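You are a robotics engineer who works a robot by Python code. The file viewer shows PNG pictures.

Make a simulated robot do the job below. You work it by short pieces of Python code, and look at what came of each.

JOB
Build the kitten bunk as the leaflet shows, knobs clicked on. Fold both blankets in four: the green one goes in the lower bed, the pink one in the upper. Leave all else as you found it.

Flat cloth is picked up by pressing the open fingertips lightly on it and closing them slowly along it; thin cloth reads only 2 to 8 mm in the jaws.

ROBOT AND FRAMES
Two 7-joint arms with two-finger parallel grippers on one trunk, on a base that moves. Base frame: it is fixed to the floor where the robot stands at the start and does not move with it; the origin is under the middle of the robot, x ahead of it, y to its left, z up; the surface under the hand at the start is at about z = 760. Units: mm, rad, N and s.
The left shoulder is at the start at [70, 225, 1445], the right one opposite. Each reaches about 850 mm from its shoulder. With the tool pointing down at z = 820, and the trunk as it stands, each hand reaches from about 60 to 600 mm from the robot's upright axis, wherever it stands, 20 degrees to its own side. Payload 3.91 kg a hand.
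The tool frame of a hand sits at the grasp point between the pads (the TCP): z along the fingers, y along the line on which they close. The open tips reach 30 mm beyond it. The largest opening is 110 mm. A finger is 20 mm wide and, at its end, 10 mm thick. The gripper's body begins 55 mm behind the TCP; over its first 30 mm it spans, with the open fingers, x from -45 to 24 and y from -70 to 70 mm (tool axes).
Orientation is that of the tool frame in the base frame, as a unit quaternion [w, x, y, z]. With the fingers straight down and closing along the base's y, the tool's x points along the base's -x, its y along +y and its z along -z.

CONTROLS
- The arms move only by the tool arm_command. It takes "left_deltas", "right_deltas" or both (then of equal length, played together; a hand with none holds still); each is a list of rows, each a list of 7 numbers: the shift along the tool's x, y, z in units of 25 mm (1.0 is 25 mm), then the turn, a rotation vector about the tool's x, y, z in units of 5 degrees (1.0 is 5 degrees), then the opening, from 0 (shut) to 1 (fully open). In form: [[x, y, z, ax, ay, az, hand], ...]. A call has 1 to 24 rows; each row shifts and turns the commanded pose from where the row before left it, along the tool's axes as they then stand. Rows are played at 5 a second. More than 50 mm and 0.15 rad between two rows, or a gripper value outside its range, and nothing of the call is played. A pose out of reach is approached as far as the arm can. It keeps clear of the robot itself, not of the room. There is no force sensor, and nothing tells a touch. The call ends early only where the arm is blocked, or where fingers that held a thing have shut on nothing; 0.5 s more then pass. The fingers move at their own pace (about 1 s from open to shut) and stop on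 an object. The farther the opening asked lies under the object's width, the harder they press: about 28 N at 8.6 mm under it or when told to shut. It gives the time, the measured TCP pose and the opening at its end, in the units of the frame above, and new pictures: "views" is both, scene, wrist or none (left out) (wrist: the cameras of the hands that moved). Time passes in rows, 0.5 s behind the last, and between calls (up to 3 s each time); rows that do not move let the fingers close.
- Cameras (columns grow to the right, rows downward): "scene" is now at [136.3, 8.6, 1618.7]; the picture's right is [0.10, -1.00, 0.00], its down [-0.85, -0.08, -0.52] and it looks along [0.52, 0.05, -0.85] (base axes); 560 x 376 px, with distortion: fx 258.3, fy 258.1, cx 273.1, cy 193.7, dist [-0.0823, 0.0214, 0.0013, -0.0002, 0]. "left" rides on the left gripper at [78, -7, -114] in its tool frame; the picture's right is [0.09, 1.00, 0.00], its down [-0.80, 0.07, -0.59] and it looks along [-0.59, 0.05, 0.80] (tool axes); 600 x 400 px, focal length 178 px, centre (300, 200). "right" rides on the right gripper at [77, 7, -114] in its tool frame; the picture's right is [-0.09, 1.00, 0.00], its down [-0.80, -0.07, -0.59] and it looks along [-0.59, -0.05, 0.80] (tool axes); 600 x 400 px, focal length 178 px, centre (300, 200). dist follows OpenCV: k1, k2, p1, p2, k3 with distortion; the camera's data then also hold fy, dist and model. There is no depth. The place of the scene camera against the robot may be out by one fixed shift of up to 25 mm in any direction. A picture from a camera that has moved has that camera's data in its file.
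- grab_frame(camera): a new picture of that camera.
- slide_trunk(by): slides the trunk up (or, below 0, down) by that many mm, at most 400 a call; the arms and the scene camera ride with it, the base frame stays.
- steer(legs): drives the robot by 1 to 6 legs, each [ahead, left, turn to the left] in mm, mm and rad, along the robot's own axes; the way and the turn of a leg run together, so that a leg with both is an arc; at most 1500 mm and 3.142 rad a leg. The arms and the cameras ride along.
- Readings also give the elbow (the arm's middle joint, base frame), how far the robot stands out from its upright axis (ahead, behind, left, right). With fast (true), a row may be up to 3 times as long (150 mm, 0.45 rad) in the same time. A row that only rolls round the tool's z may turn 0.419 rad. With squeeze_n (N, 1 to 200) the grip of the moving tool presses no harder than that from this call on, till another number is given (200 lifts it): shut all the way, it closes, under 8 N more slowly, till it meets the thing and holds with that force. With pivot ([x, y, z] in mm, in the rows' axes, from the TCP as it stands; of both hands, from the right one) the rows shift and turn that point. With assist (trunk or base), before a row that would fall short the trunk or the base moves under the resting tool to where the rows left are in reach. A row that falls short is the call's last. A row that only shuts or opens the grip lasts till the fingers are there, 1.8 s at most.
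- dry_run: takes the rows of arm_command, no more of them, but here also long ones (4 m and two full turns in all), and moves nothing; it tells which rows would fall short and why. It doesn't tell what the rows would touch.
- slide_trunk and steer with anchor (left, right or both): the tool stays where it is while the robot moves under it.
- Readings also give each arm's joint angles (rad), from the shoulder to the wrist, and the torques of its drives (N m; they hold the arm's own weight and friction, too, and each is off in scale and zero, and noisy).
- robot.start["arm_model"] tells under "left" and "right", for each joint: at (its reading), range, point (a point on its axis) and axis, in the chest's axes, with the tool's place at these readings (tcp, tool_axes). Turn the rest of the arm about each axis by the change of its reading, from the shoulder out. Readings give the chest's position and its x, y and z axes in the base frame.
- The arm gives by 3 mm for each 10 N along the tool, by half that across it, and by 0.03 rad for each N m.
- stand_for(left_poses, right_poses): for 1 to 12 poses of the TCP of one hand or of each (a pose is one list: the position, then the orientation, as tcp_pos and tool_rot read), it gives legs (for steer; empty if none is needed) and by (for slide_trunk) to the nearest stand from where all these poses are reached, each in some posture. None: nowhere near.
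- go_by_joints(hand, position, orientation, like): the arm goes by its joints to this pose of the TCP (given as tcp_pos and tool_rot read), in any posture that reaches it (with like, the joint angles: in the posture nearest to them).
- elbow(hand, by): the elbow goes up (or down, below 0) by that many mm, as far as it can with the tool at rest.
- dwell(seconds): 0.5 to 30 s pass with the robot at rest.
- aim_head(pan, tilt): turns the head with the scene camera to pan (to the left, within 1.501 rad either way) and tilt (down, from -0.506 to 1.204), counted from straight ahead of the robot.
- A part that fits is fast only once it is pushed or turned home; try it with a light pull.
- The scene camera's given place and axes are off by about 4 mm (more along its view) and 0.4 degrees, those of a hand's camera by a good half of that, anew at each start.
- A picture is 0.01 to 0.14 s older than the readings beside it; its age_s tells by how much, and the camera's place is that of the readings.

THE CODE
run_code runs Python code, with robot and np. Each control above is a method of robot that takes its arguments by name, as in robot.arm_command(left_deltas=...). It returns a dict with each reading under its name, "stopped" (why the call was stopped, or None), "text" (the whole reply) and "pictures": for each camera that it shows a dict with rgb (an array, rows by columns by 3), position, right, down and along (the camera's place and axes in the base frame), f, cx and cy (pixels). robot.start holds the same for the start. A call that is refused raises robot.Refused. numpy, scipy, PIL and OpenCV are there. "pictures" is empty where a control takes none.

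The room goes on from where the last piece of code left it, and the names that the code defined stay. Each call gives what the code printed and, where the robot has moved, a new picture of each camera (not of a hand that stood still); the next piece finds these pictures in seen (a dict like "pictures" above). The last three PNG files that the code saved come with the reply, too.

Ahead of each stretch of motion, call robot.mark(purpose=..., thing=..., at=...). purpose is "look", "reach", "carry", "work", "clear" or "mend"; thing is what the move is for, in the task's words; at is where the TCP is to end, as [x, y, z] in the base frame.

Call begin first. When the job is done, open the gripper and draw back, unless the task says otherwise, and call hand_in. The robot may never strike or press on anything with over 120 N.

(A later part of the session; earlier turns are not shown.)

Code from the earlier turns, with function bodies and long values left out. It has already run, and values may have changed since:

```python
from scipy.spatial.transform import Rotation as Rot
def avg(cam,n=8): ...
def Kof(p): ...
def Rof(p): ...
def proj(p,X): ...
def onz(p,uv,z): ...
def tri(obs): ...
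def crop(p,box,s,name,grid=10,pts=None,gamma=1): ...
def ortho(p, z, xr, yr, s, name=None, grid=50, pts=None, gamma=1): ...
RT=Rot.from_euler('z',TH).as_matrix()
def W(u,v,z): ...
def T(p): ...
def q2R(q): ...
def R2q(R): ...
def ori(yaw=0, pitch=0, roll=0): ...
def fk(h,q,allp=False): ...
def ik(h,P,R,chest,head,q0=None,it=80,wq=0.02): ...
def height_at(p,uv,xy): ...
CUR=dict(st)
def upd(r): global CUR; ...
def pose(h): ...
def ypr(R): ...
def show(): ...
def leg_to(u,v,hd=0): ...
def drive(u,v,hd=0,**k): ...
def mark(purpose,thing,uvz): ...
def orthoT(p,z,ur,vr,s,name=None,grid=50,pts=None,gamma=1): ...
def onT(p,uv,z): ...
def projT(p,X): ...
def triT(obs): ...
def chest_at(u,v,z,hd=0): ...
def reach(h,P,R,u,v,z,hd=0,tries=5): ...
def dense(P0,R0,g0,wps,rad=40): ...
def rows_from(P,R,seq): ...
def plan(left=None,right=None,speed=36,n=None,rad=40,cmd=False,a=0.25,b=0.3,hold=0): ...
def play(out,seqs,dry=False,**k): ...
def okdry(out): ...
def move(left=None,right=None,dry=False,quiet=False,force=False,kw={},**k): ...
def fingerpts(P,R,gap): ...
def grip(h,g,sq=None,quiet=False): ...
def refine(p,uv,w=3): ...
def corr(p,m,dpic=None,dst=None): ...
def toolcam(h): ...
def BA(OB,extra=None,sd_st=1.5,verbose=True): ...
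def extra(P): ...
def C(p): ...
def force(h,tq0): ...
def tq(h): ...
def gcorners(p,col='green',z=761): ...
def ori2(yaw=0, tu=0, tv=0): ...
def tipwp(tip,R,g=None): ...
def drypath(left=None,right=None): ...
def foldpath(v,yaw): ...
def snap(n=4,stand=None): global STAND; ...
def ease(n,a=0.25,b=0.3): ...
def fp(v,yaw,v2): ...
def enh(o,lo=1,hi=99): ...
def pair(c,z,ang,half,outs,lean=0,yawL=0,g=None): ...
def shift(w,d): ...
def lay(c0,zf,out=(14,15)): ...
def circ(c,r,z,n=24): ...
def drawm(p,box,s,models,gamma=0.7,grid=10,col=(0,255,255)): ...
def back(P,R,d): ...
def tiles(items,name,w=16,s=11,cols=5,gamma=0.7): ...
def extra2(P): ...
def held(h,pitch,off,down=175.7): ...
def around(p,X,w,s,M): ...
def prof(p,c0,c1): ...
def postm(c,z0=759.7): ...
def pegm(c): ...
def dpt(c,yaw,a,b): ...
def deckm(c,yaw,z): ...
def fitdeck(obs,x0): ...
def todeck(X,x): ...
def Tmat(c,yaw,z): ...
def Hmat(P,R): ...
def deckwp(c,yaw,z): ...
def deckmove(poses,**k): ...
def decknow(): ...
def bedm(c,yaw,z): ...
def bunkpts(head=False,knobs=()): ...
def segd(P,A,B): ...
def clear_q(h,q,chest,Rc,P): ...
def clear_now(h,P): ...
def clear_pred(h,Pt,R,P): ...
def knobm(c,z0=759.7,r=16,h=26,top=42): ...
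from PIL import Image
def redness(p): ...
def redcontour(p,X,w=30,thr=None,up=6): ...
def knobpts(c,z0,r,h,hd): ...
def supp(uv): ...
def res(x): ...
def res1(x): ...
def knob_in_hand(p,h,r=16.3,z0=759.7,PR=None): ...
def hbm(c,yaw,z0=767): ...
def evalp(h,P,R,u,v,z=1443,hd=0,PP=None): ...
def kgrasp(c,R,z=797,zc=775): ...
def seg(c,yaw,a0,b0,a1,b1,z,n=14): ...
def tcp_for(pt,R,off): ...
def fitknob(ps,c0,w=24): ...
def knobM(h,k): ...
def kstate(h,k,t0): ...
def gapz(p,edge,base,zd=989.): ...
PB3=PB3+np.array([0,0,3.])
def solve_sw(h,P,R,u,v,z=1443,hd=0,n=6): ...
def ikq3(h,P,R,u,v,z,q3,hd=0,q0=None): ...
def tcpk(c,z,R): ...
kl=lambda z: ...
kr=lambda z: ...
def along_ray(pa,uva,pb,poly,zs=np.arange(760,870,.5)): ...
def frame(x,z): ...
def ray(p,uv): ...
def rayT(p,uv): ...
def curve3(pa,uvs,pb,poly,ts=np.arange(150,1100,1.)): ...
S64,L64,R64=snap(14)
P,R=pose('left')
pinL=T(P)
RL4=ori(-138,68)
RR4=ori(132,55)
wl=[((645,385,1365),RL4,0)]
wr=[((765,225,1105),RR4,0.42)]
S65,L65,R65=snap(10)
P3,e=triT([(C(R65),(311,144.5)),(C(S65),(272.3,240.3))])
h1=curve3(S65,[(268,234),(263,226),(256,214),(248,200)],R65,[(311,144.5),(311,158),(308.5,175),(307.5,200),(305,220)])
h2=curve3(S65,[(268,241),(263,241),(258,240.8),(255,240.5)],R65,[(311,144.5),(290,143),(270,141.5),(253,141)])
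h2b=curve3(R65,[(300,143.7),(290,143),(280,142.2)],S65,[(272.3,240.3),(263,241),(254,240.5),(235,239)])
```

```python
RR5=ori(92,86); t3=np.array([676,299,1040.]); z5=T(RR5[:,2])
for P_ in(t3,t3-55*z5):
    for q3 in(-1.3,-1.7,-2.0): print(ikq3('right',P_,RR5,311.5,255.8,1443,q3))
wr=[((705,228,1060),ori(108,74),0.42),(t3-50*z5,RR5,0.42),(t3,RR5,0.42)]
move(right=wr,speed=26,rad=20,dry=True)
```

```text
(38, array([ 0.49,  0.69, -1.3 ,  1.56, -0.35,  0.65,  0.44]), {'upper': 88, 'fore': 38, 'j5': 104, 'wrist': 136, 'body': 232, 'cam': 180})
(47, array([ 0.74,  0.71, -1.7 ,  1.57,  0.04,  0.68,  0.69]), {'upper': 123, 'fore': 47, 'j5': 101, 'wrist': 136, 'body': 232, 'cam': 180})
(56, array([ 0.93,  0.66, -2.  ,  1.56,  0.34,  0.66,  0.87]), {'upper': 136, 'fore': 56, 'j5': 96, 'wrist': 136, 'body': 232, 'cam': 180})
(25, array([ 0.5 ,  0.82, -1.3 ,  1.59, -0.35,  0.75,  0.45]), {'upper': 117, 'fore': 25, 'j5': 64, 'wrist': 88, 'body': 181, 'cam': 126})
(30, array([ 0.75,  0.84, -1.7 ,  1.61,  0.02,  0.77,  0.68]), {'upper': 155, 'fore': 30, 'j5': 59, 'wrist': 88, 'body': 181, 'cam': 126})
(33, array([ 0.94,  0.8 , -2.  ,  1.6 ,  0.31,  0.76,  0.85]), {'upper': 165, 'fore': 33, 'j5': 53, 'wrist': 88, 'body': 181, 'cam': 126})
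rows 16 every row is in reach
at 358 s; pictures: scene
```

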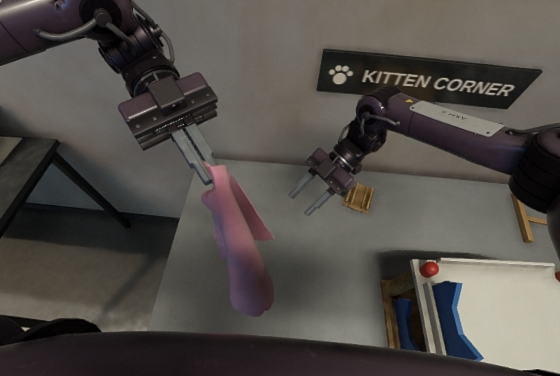

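```python
RR5=ori(103,75); z5=T(RR5[:,2]); t3=np.array([678,298,1045.])
for P_ in(t3,t3-45*z5): print(ikq3('right',P_,RR5,311.5,255.8,1443,-1.7))
wr=[(t3-50*z5,RR5,0.42),(t3,RR5,0.42)]
move(right=wr,speed=24,rad=20)
print(clear_now('right',PB3))
S66,L66,R66=snap(6)
Image.fromarray(np.hstack([crop(R66,(250,110,350,225),7,None,gamma=.6),crop(S66,(225,185,325,300),7,None,gamma=.9)])).save('a.png')
```

```text
(95, array([ 0.91,  0.68, -1.7 ,  1.59, -0.31,  0.63,  0.61]), {'upper': 141, 'fore': 95, 'j5': 145, 'wrist': 166, 'body': 234, 'cam': 176})
(97, array([ 0.94,  0.79, -1.7 ,  1.62, -0.34,  0.71,  0.6 ]), {'upper': 166, 'fore': 97, 'j5': 124, 'wrist': 141, 'body': 199, 'cam': 139})
rows 13
t 361.5 stopped None base uv [311.48 255.77] head -0.02 chest z 1443.2 out [530.0, 260.0, 540.0, 470.0]
  left [ 644.47  384.94 1365.5 ] ypr [-138.57   68.12    0.47] gap 2.8 elb [ 555.6   719.53 1495.  ] q [ 1.88  0.98 -1.73  1.9  -1.35  1.37  0.27] tq [11.49 -2.63  9.92 -2.86  0.33  0.69  0.03]
  right [ 678.11  297.74 1045.1 ] ypr [102.65  74.87   0.45] gap 46.2 elb [ 541.43 -139.17 1255.  ] q [ 0.69  0.67 -1.34  1.56 -0.63  0.57  0.41] tq [11.63  1.17  5.83  4.62  0.68  1.   -0.01]
{'upper': 112, 'fore': 76, 'j5': 149, 'wrist': 165, 'body': 234, 'cam': 175}
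at 362 s; pictures: scene, right, a.png
```

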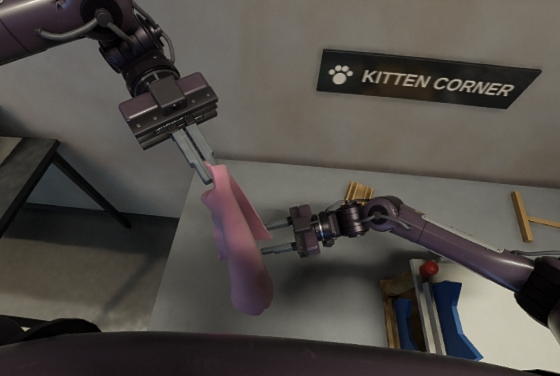

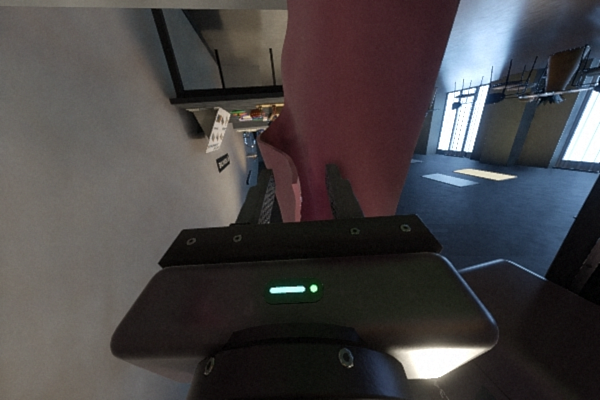

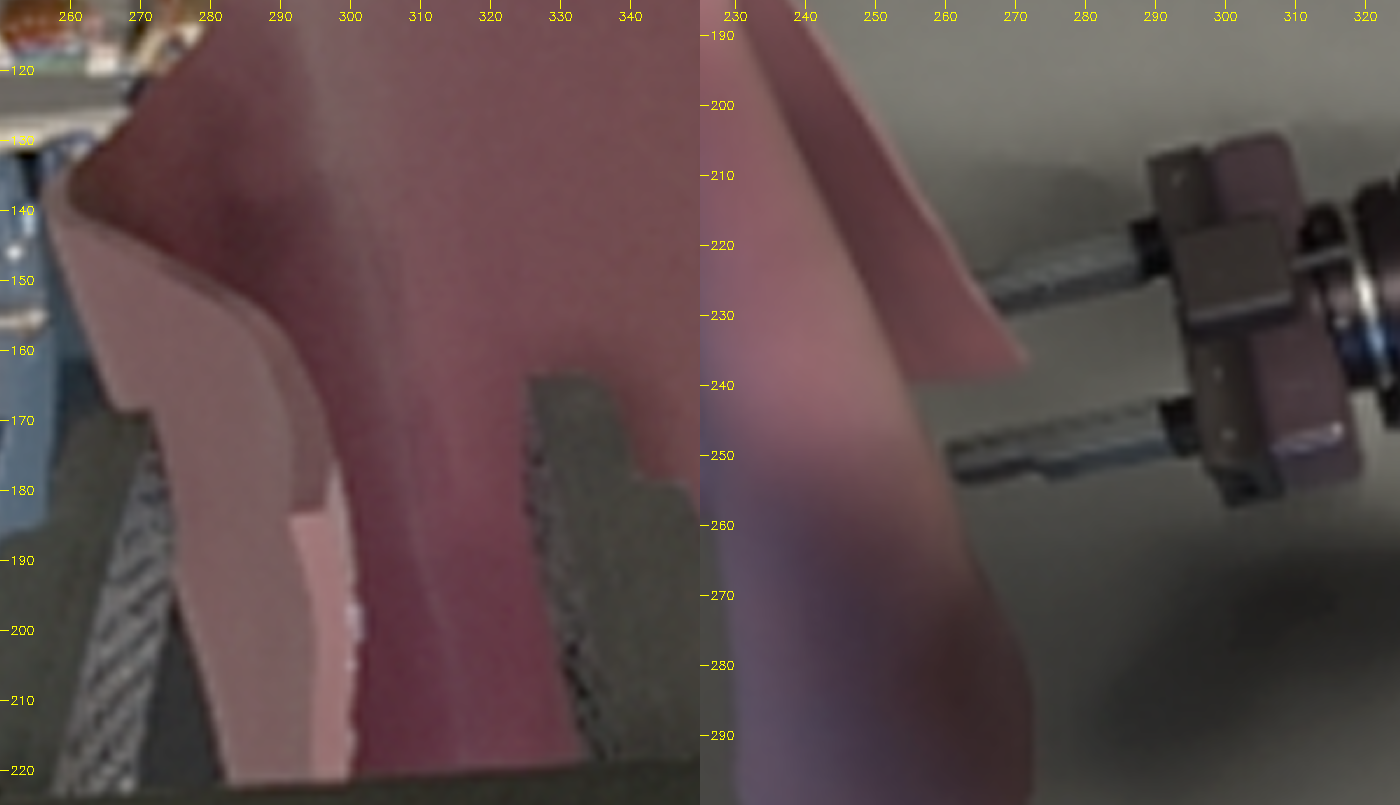

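```python
grip('right',0.0)
def hold2(u,z,vc,half,pit,tu=0):
    # corners (TCPs) at vc+-half; fingers point inward by pit, lean to +u by tu
    out=[]
    for s,yw in((1,-90),(-1,90)):
        R=RT@Rot.from_euler('y',-np.radians(tu)).as_matrix()@RT.T@ori(yw,pit)
        out.append((np.array([u,vc+s*half,z],float),R,0))
    return out
for st,tz,vc in(((311.5,255.8),1443,370),((311.5,255.8),1350,370),((311.5,255.8),1310,370)):
    print(st,tz,vc)
    for u,z,pit,tu in((870,1250,35,10),(870,1250,35,25),(700,1080,30,20),(500,930,25,20),(530,930,25,20),(660,950,25,0),(820,800,25,0),(820,800,25,-25),(790,795,25,-35)):
        l,r_=hold2(u,z,vc,192,pit,tu); s=f'   {u} {z} {pit} {tu}: '
        for h,w in(('left',l),('right',r_)):
            o=[ikq3(h,w[0],w[1],st[0],st[1],tz,q3) for q3 in(-1.0,-1.5,-1.9)]; o=[x for x in o if x]
            s+=f'{h} '+(f'{[x[0] for x in o]} q={o[len(o)//2][1]} ' if o else 'NONE ')
        print(s)
```

```text
t 363.3 stopped None base uv [311.48 255.77] head -0.02 chest z 1443.2 out [530.0, 260.0, 540.0, 470.0]
  left [ 644.59  385.01 1365.5 ] ypr [-138.57   68.12    0.47] gap 2.8 elb [ 555.6   719.53 1495.  ] q [ 1.88  0.98 -1.73  1.9  -1.35  1.37  0.27] tq [11.8  -1.89 10.41 -2.37  0.39  0.67  0.07]
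  right [ 677.86  297.18 1045.2 ] ypr [103.63  75.22  -0.6 ] gap 3.2 elb [ 541.43 -139.17 1255.  ] q [ 0.68  0.67 -1.34  1.56 -0.63  0.57  0.41] tq [12.25  1.43  5.92  4.7   0.62  0.88  0.03]
(311.5, 255.8) 1443 370
   870 1250 35 10: left [618, 618] q=[ 1.86  1.1  -1.9   1.43 -1.12  0.66  0.42] right [222, 289, 309] q=[ 1.57  0.77 -1.5   1.63 -1.06  0.28  0.89] 
   870 1250 35 25: left [618, 618, 618] q=[ 1.53  1.28 -1.5   1.63 -1.    0.43  0.34] right [218, 282, 306] q=[ 1.52  0.89 -1.5   1.82 -0.88  0.05  0.81] 
   700 1080 30 20: left [618, 618, 618] q=[ 0.94  1.62 -1.5   2.04 -0.57  0.18  0.26] right [133, 133, 133] q=[ 0.96  1.06 -1.5   2.19 -0.66 -0.42  0.65] 
   500 930 25 20: left [612, 612, 612] q=[ 0.04  1.56 -1.5   2.01  0.21 -0.   -0.1 ] right [81, 60, 51] q=[ 0.03  1.   -1.5   2.11  0.27 -0.63 -0.3 ] 
   530 930 25 20: left [611, 611, 611] q=[ 0.14  1.54 -1.5   1.99  0.12 -0.01 -0.06] right [60, 47, 48] q=[ 0.14  1.   -1.5   2.09  0.15 -0.64 -0.18] 
   660 950 25 0: left [607, 607, 607] q=[ 0.77  1.29 -1.5   1.71 -0.76  0.13  0.3 ] right [66, 92, 92] q=[ 0.77  0.82 -1.5   1.82 -0.81 -0.3   0.68] 
   820 800 25 0: left NONE right [132] q=[ 0.87  0.07 -1.9   0.38 -0.59  0.42  0.49] 
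   820 800 25 -25: left NONE right NONE 
   790 795 25 -35: left NONE right NONE 
(311.5, 255.8) 1350 370
   870 1250 35 10: left [576] q=[ 2.06  1.04 -1.9   1.37 -1.32  0.74  0.41] right [217, 230] q=[ 2.06  0.73 -1.9   1.65 -0.88  0.56  1.12] 
   870 1250 35 25: left [576, 576, 576] q=[ 1.77  1.25 -1.5   1.59 -1.21  0.5   0.38] right [173, 212, 227] q=[ 1.76  0.87 -1.5   1.81 -1.01  0.19  0.93] 
   700 1080 30 20: left [576, 576, 576] q=[ 1.27  1.75 -1.5   2.19 -0.84  0.27  0.38] right [125, 133, 133] q=[ 1.29  1.1  -1.5   2.35 -0.9  -0.3   0.98] 
   500 930 25 20: left [576, 576, 576] q=[ 0.08  1.88 -1.5   2.3   0.19  0.01 -0.06] right [58, 37, 26] q=[ 0.06  1.16 -1.5   2.43  0.27 -0.8  -0.31] 
   530 930 25 20: left [576, 576, 576] q=[ 0.22  1.85 -1.5   2.28  0.06  0.01 -0.01] right [29, 19, 22] q=[ 0.23  1.16 -1.5   2.4   0.04 -0.81 -0.08] 
   660 950 25 0: left [576, 576, 576] q=[ 0.98  1.47 -1.5   1.95 -0.93  0.16  0.41] right [36, 74, 92] q=[ 0.99  0.91 -1.5   2.06 -0.98 -0.26  0.94] 
   820 800 25 0: left [576, 576, 576] q=[ 0.93  0.69 -1.5   0.79 -0.96  0.34  0.05] right [-3, 26, 68] q=[ 0.92  0.41 -1.5   0.99 -0.87  0.03  0.42] 
   820 800 25 -25: left NONE right NONE 
   790 795 25 -35: left NONE right NONE 
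(311.5, 255.8) 1310 370
   870 1250 35 10: left [562] q=[ 2.13  0.99 -1.9   1.3  -1.41  0.78  0.38] right [185, 197] q=[ 2.14  0.71 -1.9   1.62 -0.92  0.63  1.14] 
   870 1250 35 25: left [562, 562] q=[ 2.18  1.21 -1.9   1.58 -1.14  0.62  0.46] right [151, 180, 194] q=[ 1.85  0.84 -1.5   1.78 -1.06  0.26  0.97] 
   700 1080 30 20: left [562, 562, 562] q=[ 1.44  1.78 -1.5   2.22 -0.98  0.32  0.43] right [103, 133, 133] q=[ 1.45  1.1  -1.5   2.39 -0.98 -0.2   1.11] 
   500 930 25 20: left [562, 562, 562] q=[ 0.1   2.03 -1.5   2.41  0.18  0.05 -0.04] right NONE 
   530 930 25 20: left [562, 562, 562] q=[ 0.28  2.   -1.5   2.39  0.01  0.04  0.03] right NONE 
   660 950 25 0: left [562, 562, 562] q=[ 1.09  1.53 -1.5   2.03 -1.02  0.2   0.46] right [23, 66, 92] q=[ 1.1   0.94 -1.5   2.14 -1.05 -0.2   1.05] 
   820 800 25 0: left [562, 562, 562] q=[ 0.98  0.8  -1.5   0.98 -0.99  0.3   0.13] right [-33, 2, 52] q=[ 0.97  0.49 -1.5   1.15 -0.92  0.    0.51] 
   820 800 25 -25: left NONE right NONE 
   790 795 25 -35: left NONE right NONE
at 363 s; pictures: scene, right
```

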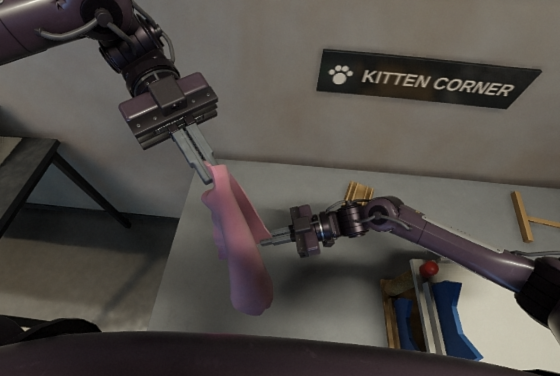

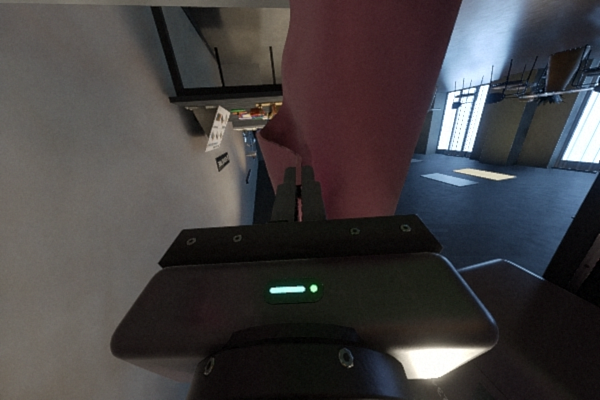

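```python
for st,tz,vc in(((120,395),1443,395),((150,395),1443,395)):
    print(st,tz,vc)
    for u,z,pit,tu in((440,1245,40,-20),(470,1245,40,-10),(620,1070,30,0),(830,935,25,30),(800,935,25,20),(660,950,25,25),(520,850,22,35),(490,795,18,45),(490,790,12,55)):
        l,r_=hold2(u,z,vc,192,pit,tu); s=f'   {u} {z} {pit} {tu}: '
        for h,w in(('left',l),('right',r_)):
            o=[ikq3(h,w[0],w[1],st[0],st[1],tz,q3) for q3 in(-1.0,-1.5,-1.9)]; oo=[x for x in o if x]
            s+=f'{h} '+(f'{[x and x[0] for x in o]} q={oo[len(oo)//2][1]} ' if oo else 'NONE ')
        print(s)
```

```text
(120, 395) 1443 395
   440 1245 40 -20: left [716, 716, 716] q=[ 1.53  1.43 -1.5   2.22 -1.24  0.71  1.05] right [217, 217, 217] q=[ 1.53  1.43 -1.5   2.22 -1.24  0.71  1.05] 
   470 1245 40 -10: left [717, 717, 717] q=[ 1.55  1.44 -1.5   2.21 -1.17  0.61  0.98] right [219, 219, 219] q=[ 1.55  1.44 -1.5   2.21 -1.17  0.61  0.99] 
   620 1070 30 0: left [657, 657, 657] q=[ 1.2   0.94 -1.5   1.54 -1.05  0.24  0.57] right [138, 138, 138] q=[ 1.2   0.94 -1.5   1.54 -1.05  0.23  0.57] 
   830 935 25 30: left [None, None, 633] q=[ 1.05  0.13 -1.9   0.13 -0.31  0.57  0.34] right [None, None, 139] q=[ 1.05  0.13 -1.9   0.13 -0.32  0.57  0.34] 
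   800 935 25 20: left [None, None, 632] q=[ 1.11  0.22 -1.9   0.32 -0.51  0.55  0.36] right [None, None, 132] q=[ 1.11  0.22 -1.9   0.32 -0.51  0.54  0.36] 
   660 950 25 25: left [633, 633, 633] q=[ 0.87  0.87 -1.5   1.43 -0.47 -0.08  0.22] right [112, 112, 112] q=[ 0.87  0.87 -1.5   1.43 -0.47 -0.08  0.22] 
   520 850 22 35: left [632, 632, 632] q=[ 0.39  0.92 -1.5   1.53  0.14 -0.21 -0.13] right [117, 116, 115] q=[ 0.39  0.92 -1.5   1.54  0.14 -0.22 -0.13] 
   490 795 18 45: left [632, 632, 632] q=[ 0.2   0.74 -1.5   1.28  0.49 -0.13 -0.31] right [149, 134, 124] q=[ 0.2   0.74 -1.5   1.28  0.49 -0.14 -0.31] 
   490 790 12 55: left [625, 625, 625] q=[ 0.12  0.6  -1.5   1.12  0.76 -0.12 -0.4 ] right [173, 164, 148] q=[ 0.12  0.6  -1.5   1.12  0.76 -0.12 -0.4 ] 
(150, 395) 1443 395
   440 1245 40 -20: left [716, 716, 716] q=[ 1.53  1.53 -1.5   2.33 -1.22  0.71  1.07] right [217, 217, 217] q=[ 1.53  1.53 -1.5   2.33 -1.22  0.71  1.08] 
   470 1245 40 -10: left [717, 717, 717] q=[ 1.55  1.53 -1.5   2.32 -1.15  0.61  1.  ] right [219, 219, 219] q=[ 1.55  1.53 -1.5   2.32 -1.15  0.61  1.01] 
   620 1070 30 0: left [657, 657, 657] q=[ 1.17  1.02 -1.5   1.68 -1.02  0.2   0.61] right [138, 138, 138] q=[ 1.17  1.02 -1.5   1.68 -1.02  0.2   0.61] 
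   830 935 25 30: left [634, 634, 634] q=[ 1.    0.41 -1.5   0.61 -0.5   0.23  0.04] right [139, 139, 139] q=[ 1.    0.41 -1.5   0.61 -0.5   0.23  0.04] 
   800 935 25 20: left [632, 632, 632] q=[ 1.03  0.42 -1.5   0.64 -0.69  0.23  0.1 ] right [132, 132, 132] q=[ 1.03  0.42 -1.5   0.64 -0.69  0.23  0.1 ] 
   660 950 25 25: left [633, 633, 633] q=[ 0.83  0.94 -1.5   1.54 -0.43 -0.12  0.22] right [112, 112, 112] q=[ 0.83  0.94 -1.5   1.54 -0.43 -0.13  0.22] 
   520 850 22 35: left [632, 632, 632] q=[ 0.32  0.96 -1.5   1.59  0.2  -0.23 -0.17] right [117, 115, 113] q=[ 0.32  0.96 -1.5   1.59  0.2  -0.23 -0.17] 
   490 795 18 45: left [632, 632, 632] q=[ 0.14  0.76 -1.5   1.32  0.55 -0.13 -0.34] right [147, 131, 120] q=[ 0.14  0.76 -1.5   1.32  0.55 -0.13 -0.34] 
   490 790 12 55: left [625, 625, 625] q=[ 0.07  0.62 -1.5   1.15  0.81 -0.11 -0.43] right [173, 160, 143] q=[ 0.06  0.62 -1.5   1.15  0.81 -0.11 -0.43]
at 363 s; pictures: none, as the robot has not moved
```

```python
l,r_=hold2(681,1262,256,176,40,-8)
wl=[((665,410,1330),ori(-115,55),0),l]
wr=[((684,245,1170),ori(98,60),0),r_]
mark('work','pink blanket',r_[0])
move(left=wl,right=wr,n=16,rad=60)
S67,L67,R67=snap(6)
print(CUR['left_finger_gap'],CUR['right_finger_gap'])
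```

```text
rows 16
t 367.9 stopped None base uv [311.48 255.77] head -0.02 chest z 1443.1 out [450.0, 260.0, 580.0, 580.0]
  left [ 681.65  432.01 1261.7 ] ypr [-83.4   39.56 -10.14] gap 2.8 elb [ 458.74  771.43 1456.  ] q [ 1.74  1.37 -1.65  2.19 -1.12  0.61  1.04] tq [ 8.62 -1.34 10.07 -1.86  0.85  0.28  0.14]
  right [ 681.07   81.26 1261.9 ] ypr [83.19 39.32 10.37] gap 3.2 elb [ 466.64 -255.76 1416.  ] q [ 1.14  1.32 -0.97  2.17 -1.29  0.55  1.01] tq [10.19  3.07  7.05 -0.77  0.71  0.55  0.06]
2.8 3.2
at 369 s; pictures: scene, right, left
```

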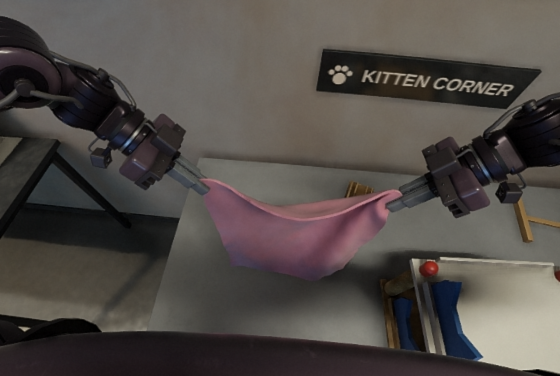

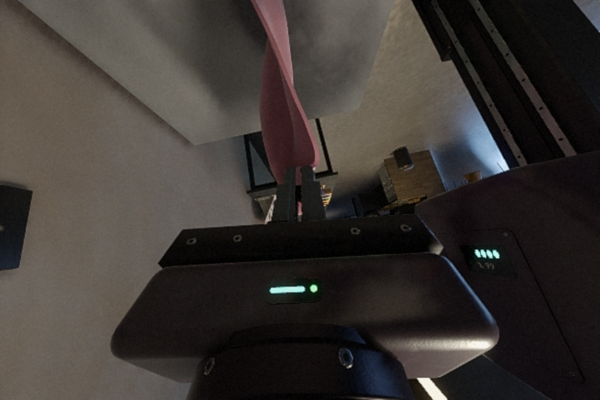

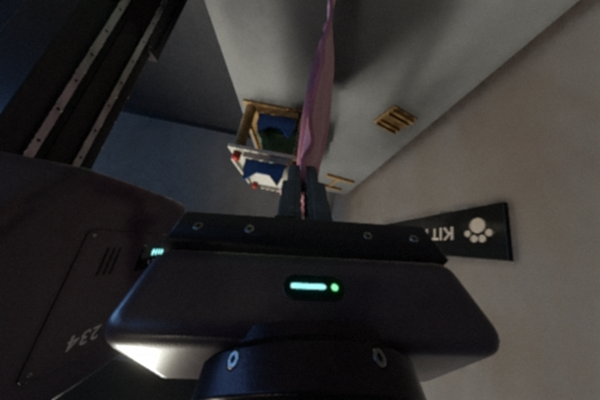

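```python
S67,L67,R67=snap(10)
Image.fromarray(crop(S67,(180,160,420,295),5.5,None,gamma=.9)).save('a.png')
Image.fromarray(np.hstack([crop(L67,(280,0,360,225),5,None,gamma=.6),crop(R67,(240,0,335,225),5,None,gamma=.7)])).save('b.png')
def onU(p,uv,u):
    o,d=rayT(p,uv); return o+d*(u-o[0])/d[0]
for uv in((232,265),(342,268),(312,281),(203,180),(240,198),(270,212),(300,217),(340,210),(375,196),(398,191)): print(uv,onU(S67,uv,678).round())
```

```text
(232, 265) [678. 430. 763.]
(342, 268) [678.  86. 852.]
(312, 281) [678. 149. 657.]
(203, 180) [ 678.  412. 1265.]
(240, 198) [ 678.  355. 1217.]
(270, 212) [ 678.  300. 1173.]
(300, 217) [ 678.  241. 1163.]
(340, 210) [ 678.  173. 1206.]
(375, 196) [ 678.  128. 1263.]
(398, 191) [ 678.   99. 1283.]
at 372 s; pictures: a.png, b.png
```

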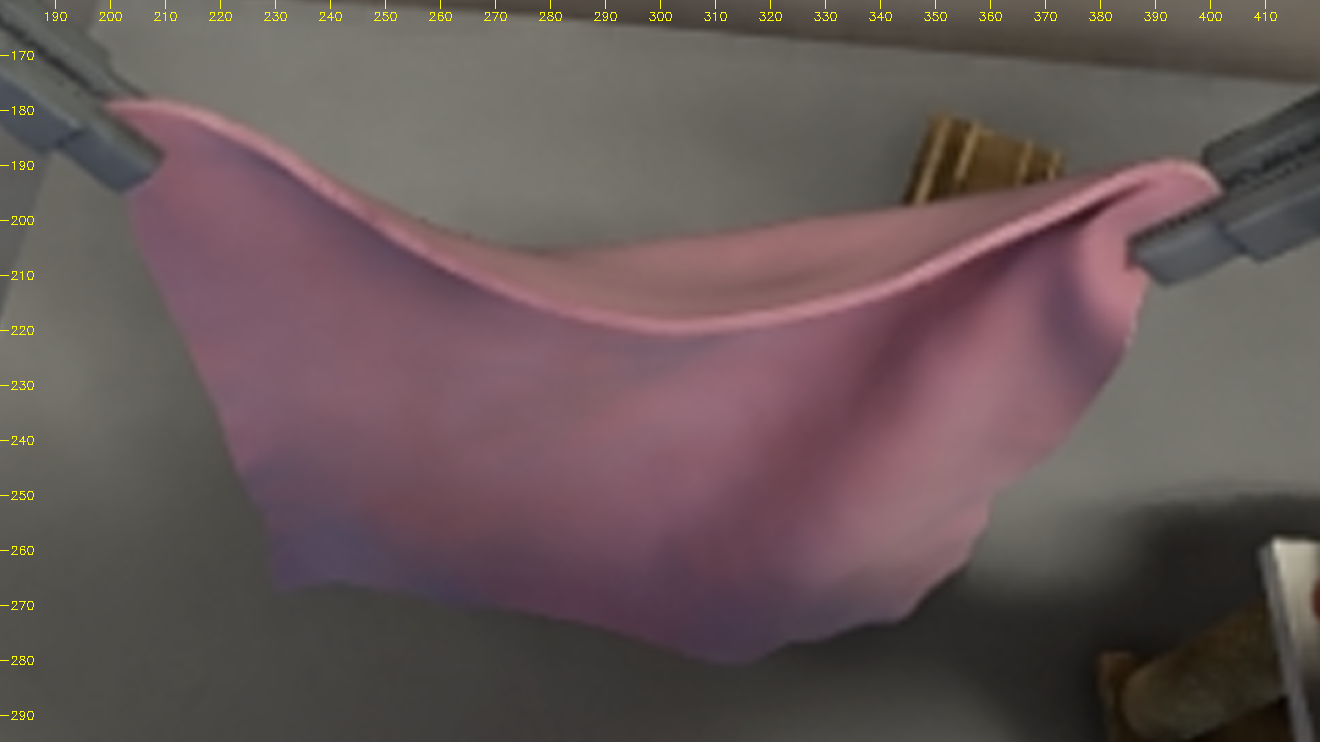

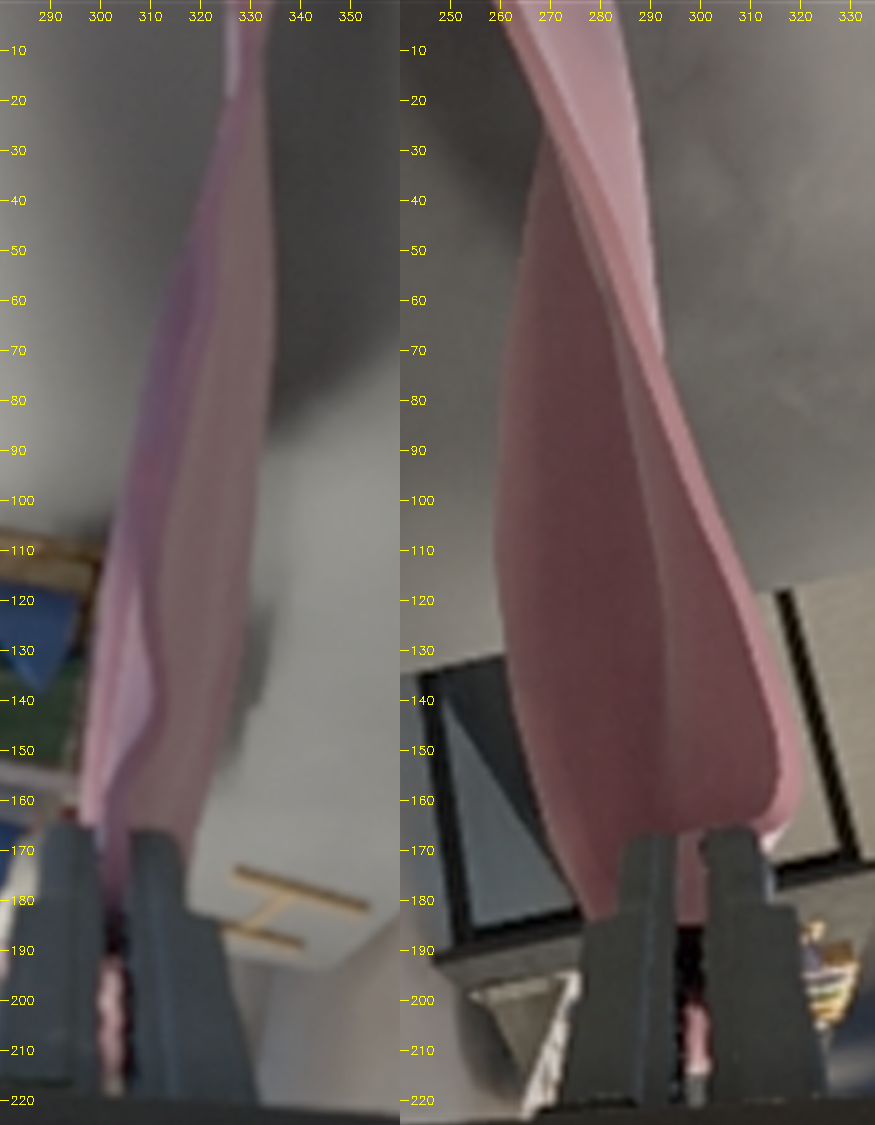

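```python
mark('carry','pink blanket',(505,220,1262))
drive(135,395,0); STAND=13
upd(robot.dwell(seconds=1.0))
S68,L68,R68=snap(6)
def hold3(u,z,vc,half,pl,pr,tu=0,du=0):
    a=hold2(u+du,z,vc,half,pl,tu)[0]; b=hold2(u-du,z,vc,half,pr,tu)[1]; return a,b
VC=(T(pose('left')[0])[1]+T(pose('right')[0])[1])/2; U0=T(pose('left')[0])[0]; print(VC,U0)
W1=[hold3(U0+55,1222,VC,184,34,30,-6),hold3(U0+190,1145,VC,186,28,20,4),hold3(U0+295,1035,VC,186,26,16,18),hold3(U0+308,975,VC,186,25,14,24)]
move(left=[w[0] for w in W1],right=[w[1] for w in W1],n=16,rad=60,dry=True)
```

```text
t 373.9 stopped None base uv [135.25 393.8 ] head -0.08 chest z 1443.3 out [440.0, 260.0, 580.0, 580.0]
  left [ 501.1   573.26 1262.2 ] ypr [-83.25  39.4  -10.42] gap 2.8 elb [ 281.65  910.1  1456.  ] q [ 1.75  1.36 -1.65  2.18 -1.12  0.61  1.05] tq [ 8.   -2.2   9.87 -2.04  0.97  0.24  0.07]
  right [ 501.01  222.38 1262.9 ] ypr [83.33 39.21 10.23] gap 3.2 elb [ 289.8  -116.12 1416.  ] q [ 1.14  1.32 -0.97  2.17 -1.29  0.55  1.01] tq [10.17  3.19  6.69 -0.65  0.73  0.42  0.05]
396.09231593087657 503.593458834594
rows 16 every row is in reach
at 377 s; pictures: scene, right, left
```

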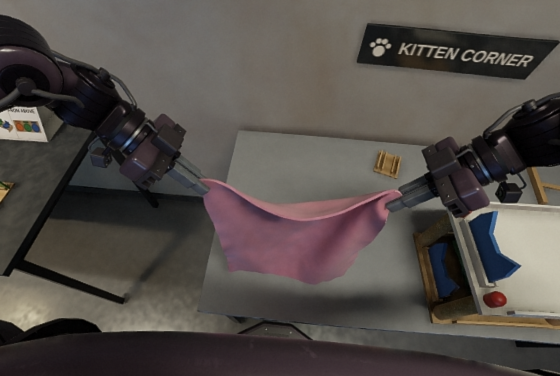

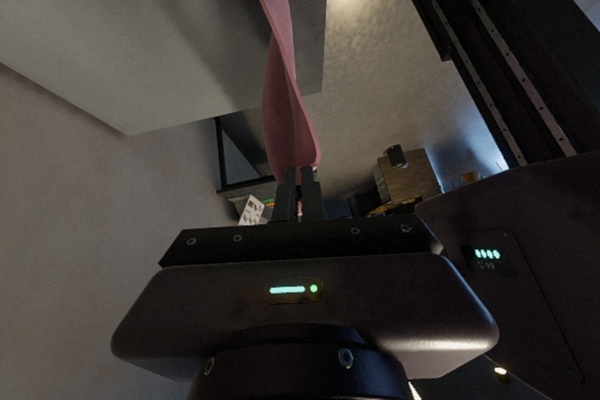

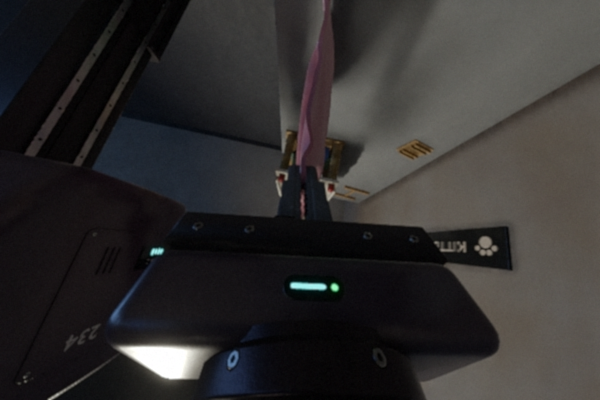

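```python
mark('work','pink blanket',W1[-1][0][0])
move(left=[w[0] for w in W1],right=[w[1] for w in W1],n=16,rad=60)
S69,L69,R69=snap(8)
print(clear_now('right',PB3))
Image.fromarray(crop(S69,(190,140,390,300),6,None,gamma=.9)).save('a.png')
Image.fromarray(orthoT(C(S69),763,(440,880),(150,650),2,None,grid=50,gamma=.9)).save('b.png')
```

```text
rows 16
t 381.2 stopped None base uv [135.44 393.75] head -0.19 chest z 1442.4 out [710.0, 260.0, 420.0, 410.0]
  left [811.48 583.52 976.  ] ypr [-100.8    22.6    26.36] gap 2.8 elb [ 458.24  742.57 1344.  ] q [ 1.22  0.48 -1.85  0.81 -0.47  0.3   0.41] tq [17.43  0.8   7.61 -1.58  1.1   0.06  0.04]
  right [811.28 209.48 976.2 ] ypr [ 95.75  12.66 -24.67] gap 3.0 elb [ 459.63   53.64 1338.  ] q [ 1.19  0.47 -1.7   0.87 -0.65 -0.    0.34] tq [19.95  1.75  5.91  0.13  0.83 -0.03  0.06]
{'upper': 223, 'fore': 216, 'j5': 225, 'wrist': 225, 'body': 220, 'cam': 174}
at 382 s; pictures: scene, right, left, a.png, b.png
```

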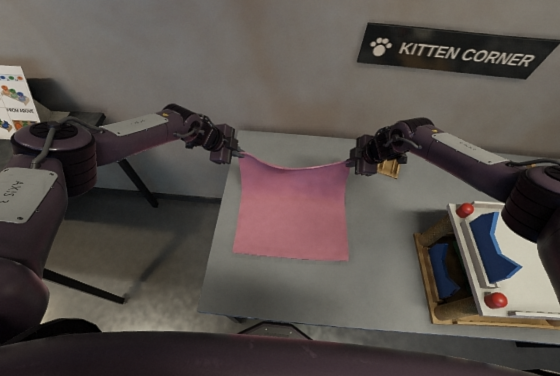

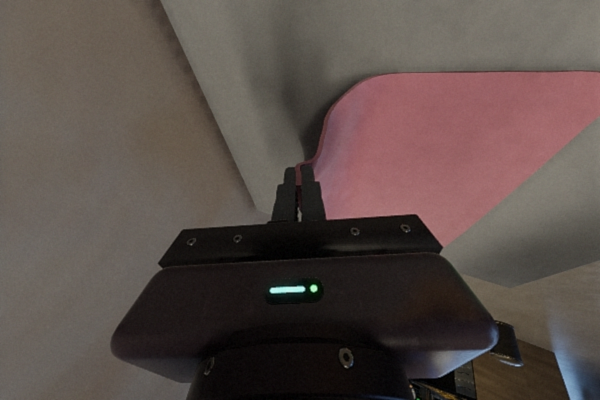

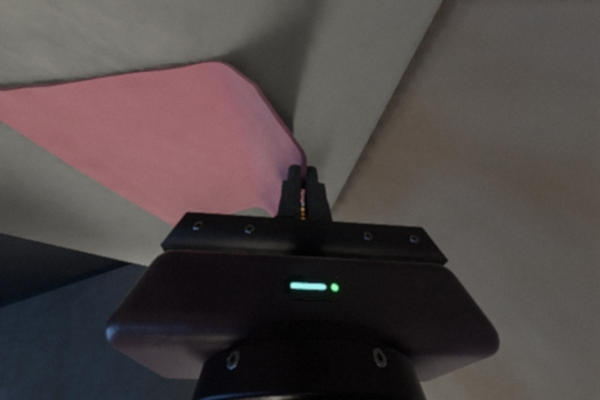

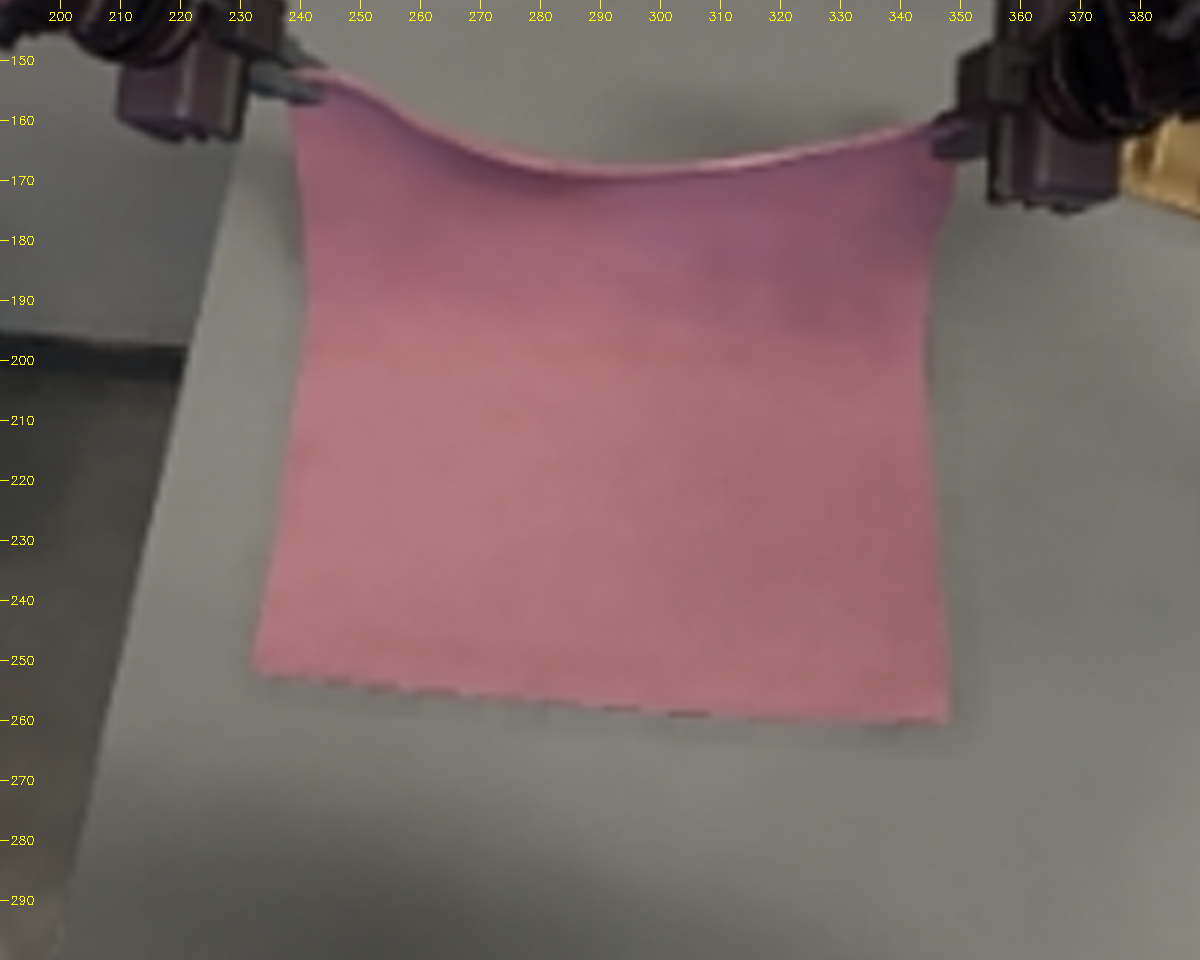

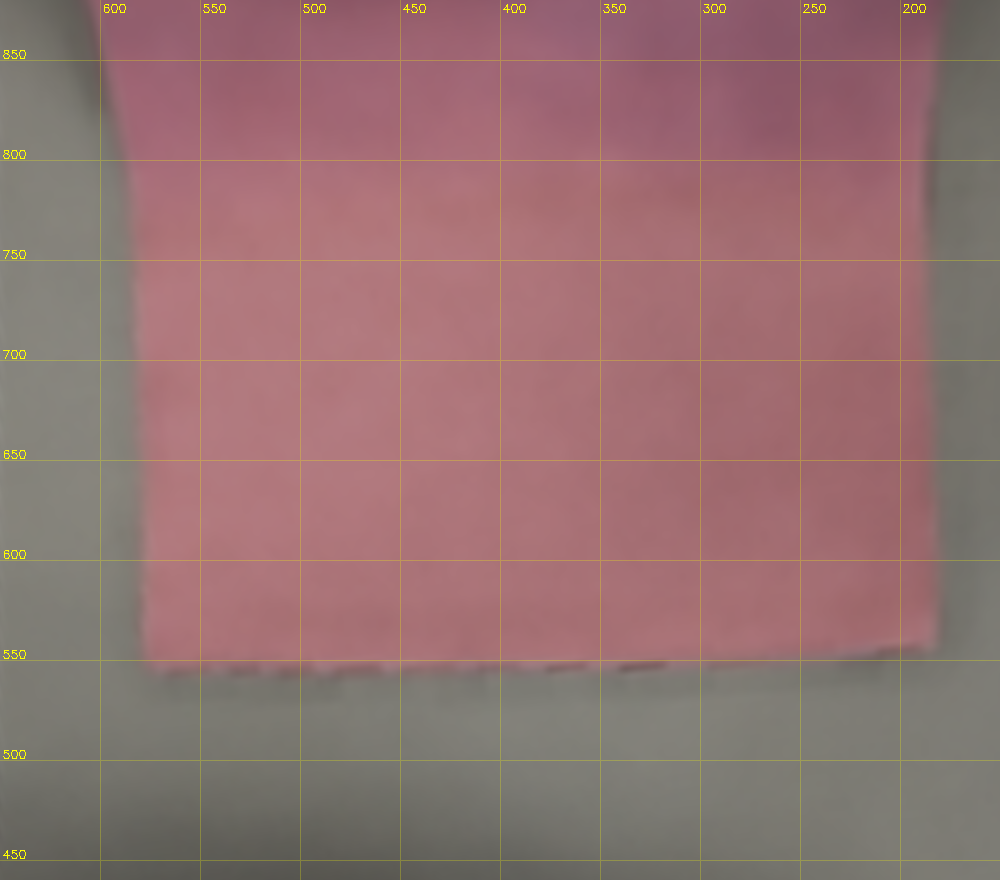

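```python
cl=np.ravel(onT(C(S69),(232.3,252.3),764)); cr=np.ravel(onT(C(S69),(348.3,260.5),764)); print(cl,cr,np.linalg.norm(cl-cr))
vc=(cl[1]+cr[1])/2; uh=(cl[0]+cr[0])/2; du=(cl[0]-cr[0])/2
W2=[hold3(uh+205,968,vc+9,190,25,13,28,du*.4),hold3(uh+130,938,vc+4,193,25,12,36,du*.8),hold3(uh+62,872,vc+1,194,25,12,44,du),hold3(uh+22,806,vc,194,25,12,48,du)]
move(left=[w[0] for w in W2],right=[w[1] for w in W2],n=16,rad=45)
S70,L70,R70=snap(8)
print(clear_now('right',PB3))
Image.fromarray(orthoT(C(S70),768,(480,840),(130,630),2.2,None,grid=50,gamma=.9)).save('b.png')
Image.fromarray(np.hstack([crop(L70,(220,90,380,225),4.3,None,gamma=.7),crop(R70,(220,90,380,225),4.3,None,gamma=.7)])).save('a.png')
```

```text
[544.26 575.97 764.  ] [555.43 181.85 764.  ] 394.2806233776962
rows 16
t 385.8 stopped None base uv [135.44 393.75] head -0.19 chest z 1443.5 out [480.0, 260.0, 460.0, 470.0]
  left [566.  572.4 806.7] ypr [-109.09   16.26   50.27] gap 2.8 elb [ 339.41  785.87 1233.  ] q [ 0.61  0.64 -2.04  1.12  0.6  -0.12  0.07] tq [8.22 2.61 4.28 1.31 1.57 0.   0.07]
  right [577.85 185.81 805.9 ] ypr [ 98.94   8.23 -48.64] gap 3.0 elb [ 340.12    1.86 1236.  ] q [ 0.62  0.66 -2.01  1.17  0.58 -0.36  0.05] tq [10.04  3.79  3.21  1.54  1.33  0.12  0.03]
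{'upper': 151, 'fore': 115, 'j5': 123, 'wrist': 174, 'body': 207, 'cam': 140}
at 386 s; pictures: scene, right, left, b.png, a.png
```

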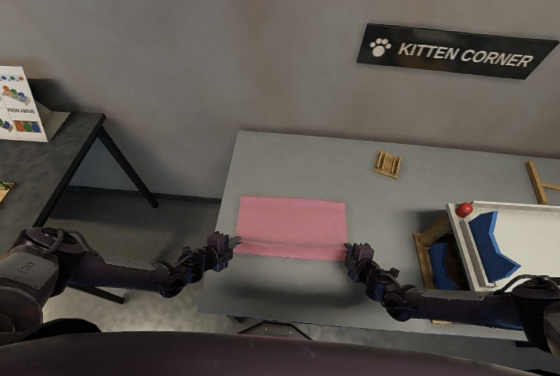

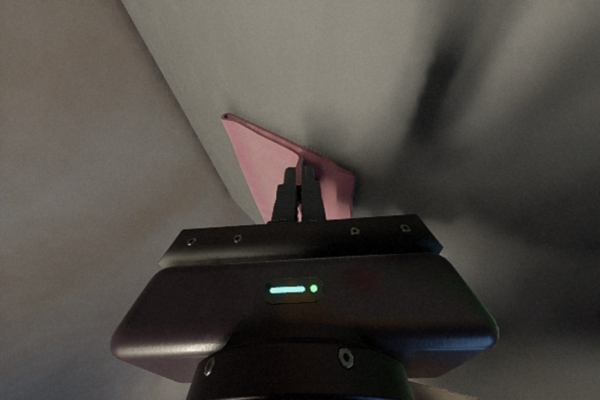

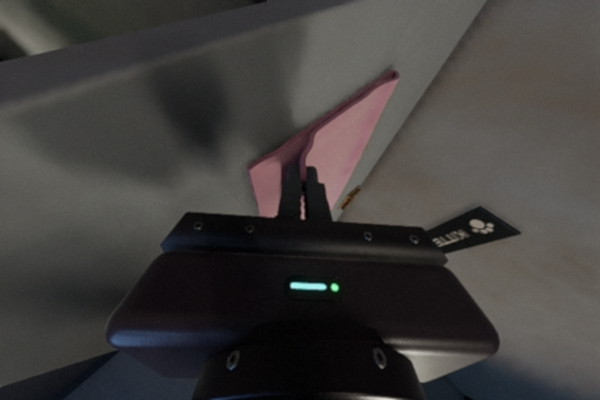

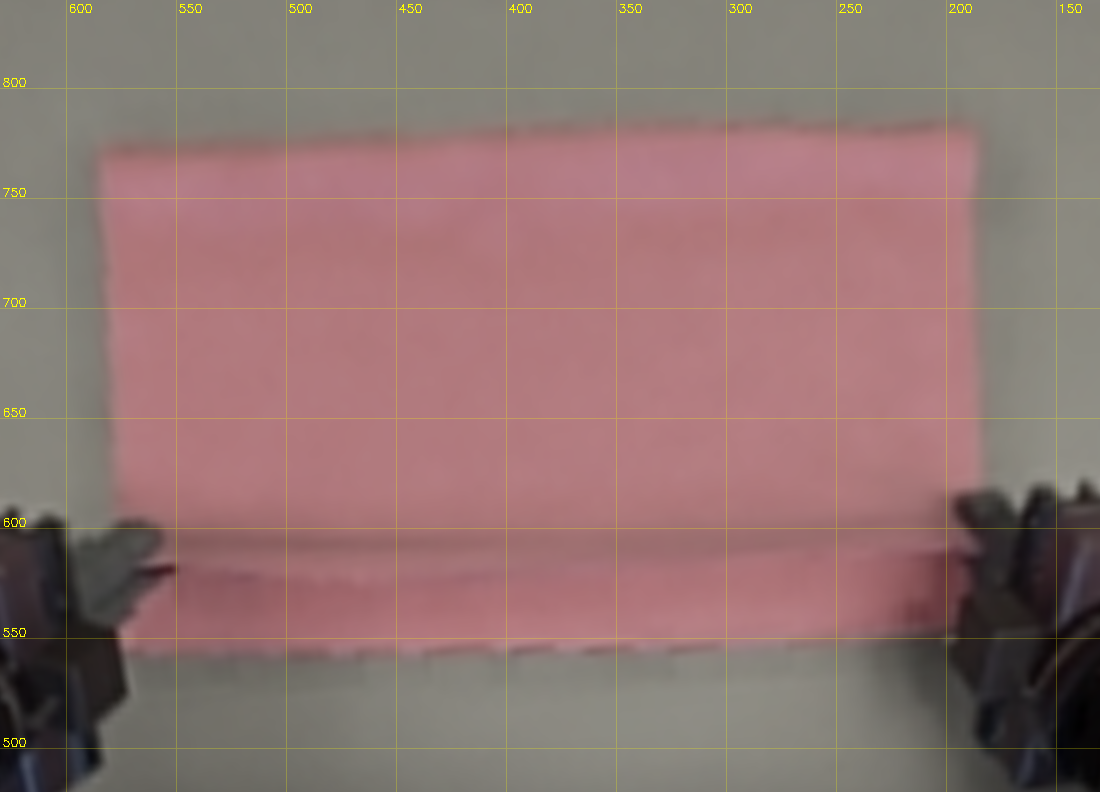

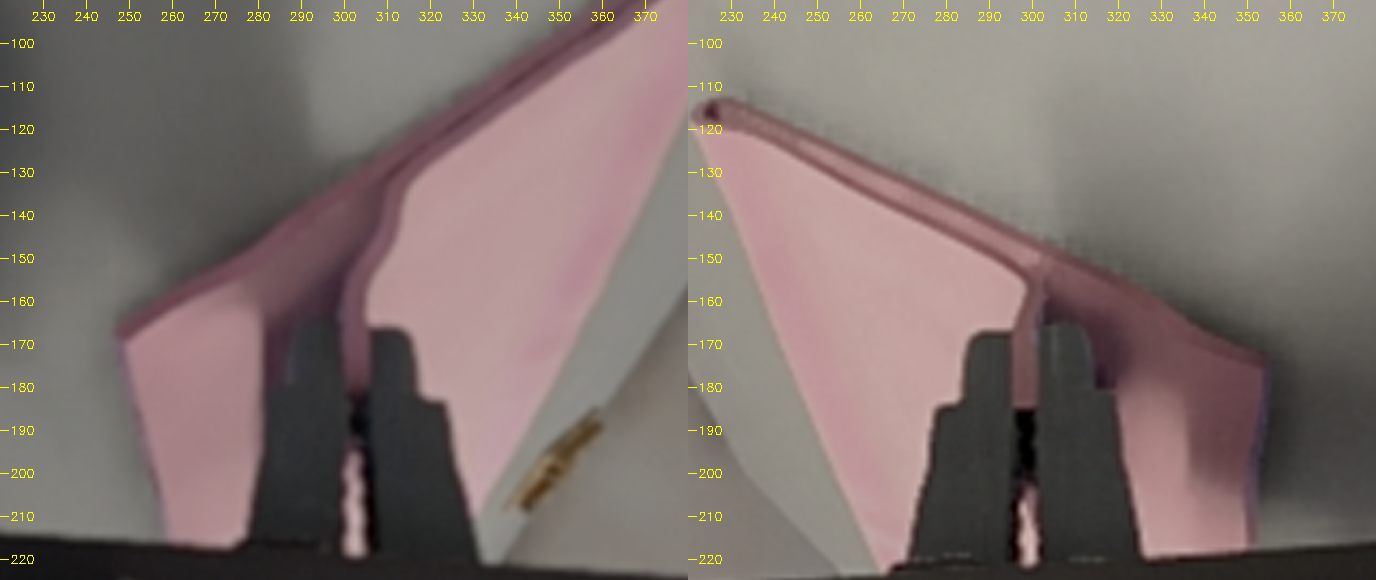

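```python
print(np.ravel(onT(C(L70),(248,168.5),764)),np.ravel(onT(C(R70),(354.5,176.5),764)))
a,b=hold3(uh+11,802,vc,195,25,12,48,du)
move(left=[a],right=[b],n=3,quiet=True)
grip(['left','right'],0.2,quiet=True)
mark('clear','pink blanket',a[0]+[-50,25,60])
wl=[(back(a[0],a[1],42)+[0,8,-4],a[1],0.2),(a[0]+[-45,30,85],a[1],0.3)]
wr=[(back(b[0],b[1],42)+[0,-8,-4],b[1],0.2),(b[0]+[-45,-20,85],b[1],0.3)]
move(left=wl,right=wr,n=7,rad=15)
S71,L71,R71=snap(8)
Image.fromarray(orthoT(C(S71),768,(480,840),(130,630),2.2,None,grid=50,gamma=.9)).save('b.png')
Image.fromarray(np.hstack([crop(L71,(230,40,410,225),3.8,None,gamma=.7),crop(R71,(190,40,370,225),3.8,None,gamma=.7)])).save('a.png')
```

```text
[548.27 577.97 764.  ] [556.85 182.17 764.  ]
rows 7
t 389.8 stopped None base uv [135.44 393.75] head -0.19 chest z 1442.9 out [430.0, 260.0, 540.0, 540.0]
  left [509.8  604.48 886.5 ] ypr [-109.52   16.44   50.74] gap 31.8 elb [ 313.25  858.12 1297.  ] q [ 0.71  0.97 -2.13  1.61  0.67 -0.18 -0.1 ] tq [6.22 4.26 4.02 2.6  1.57 0.18 0.09]
  right [521.11 164.59 886.5 ] ypr [ 98.9    8.01 -48.96] gap 32.0 elb [ 316.17  -64.19 1293.  ] q [ 0.69  0.95 -2.1   1.65  0.72 -0.46 -0.14] tq [6.84 5.03 2.82 2.91 1.35 0.36 0.07]
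at 390 s; pictures: scene, right, left, b.png, a.png
```

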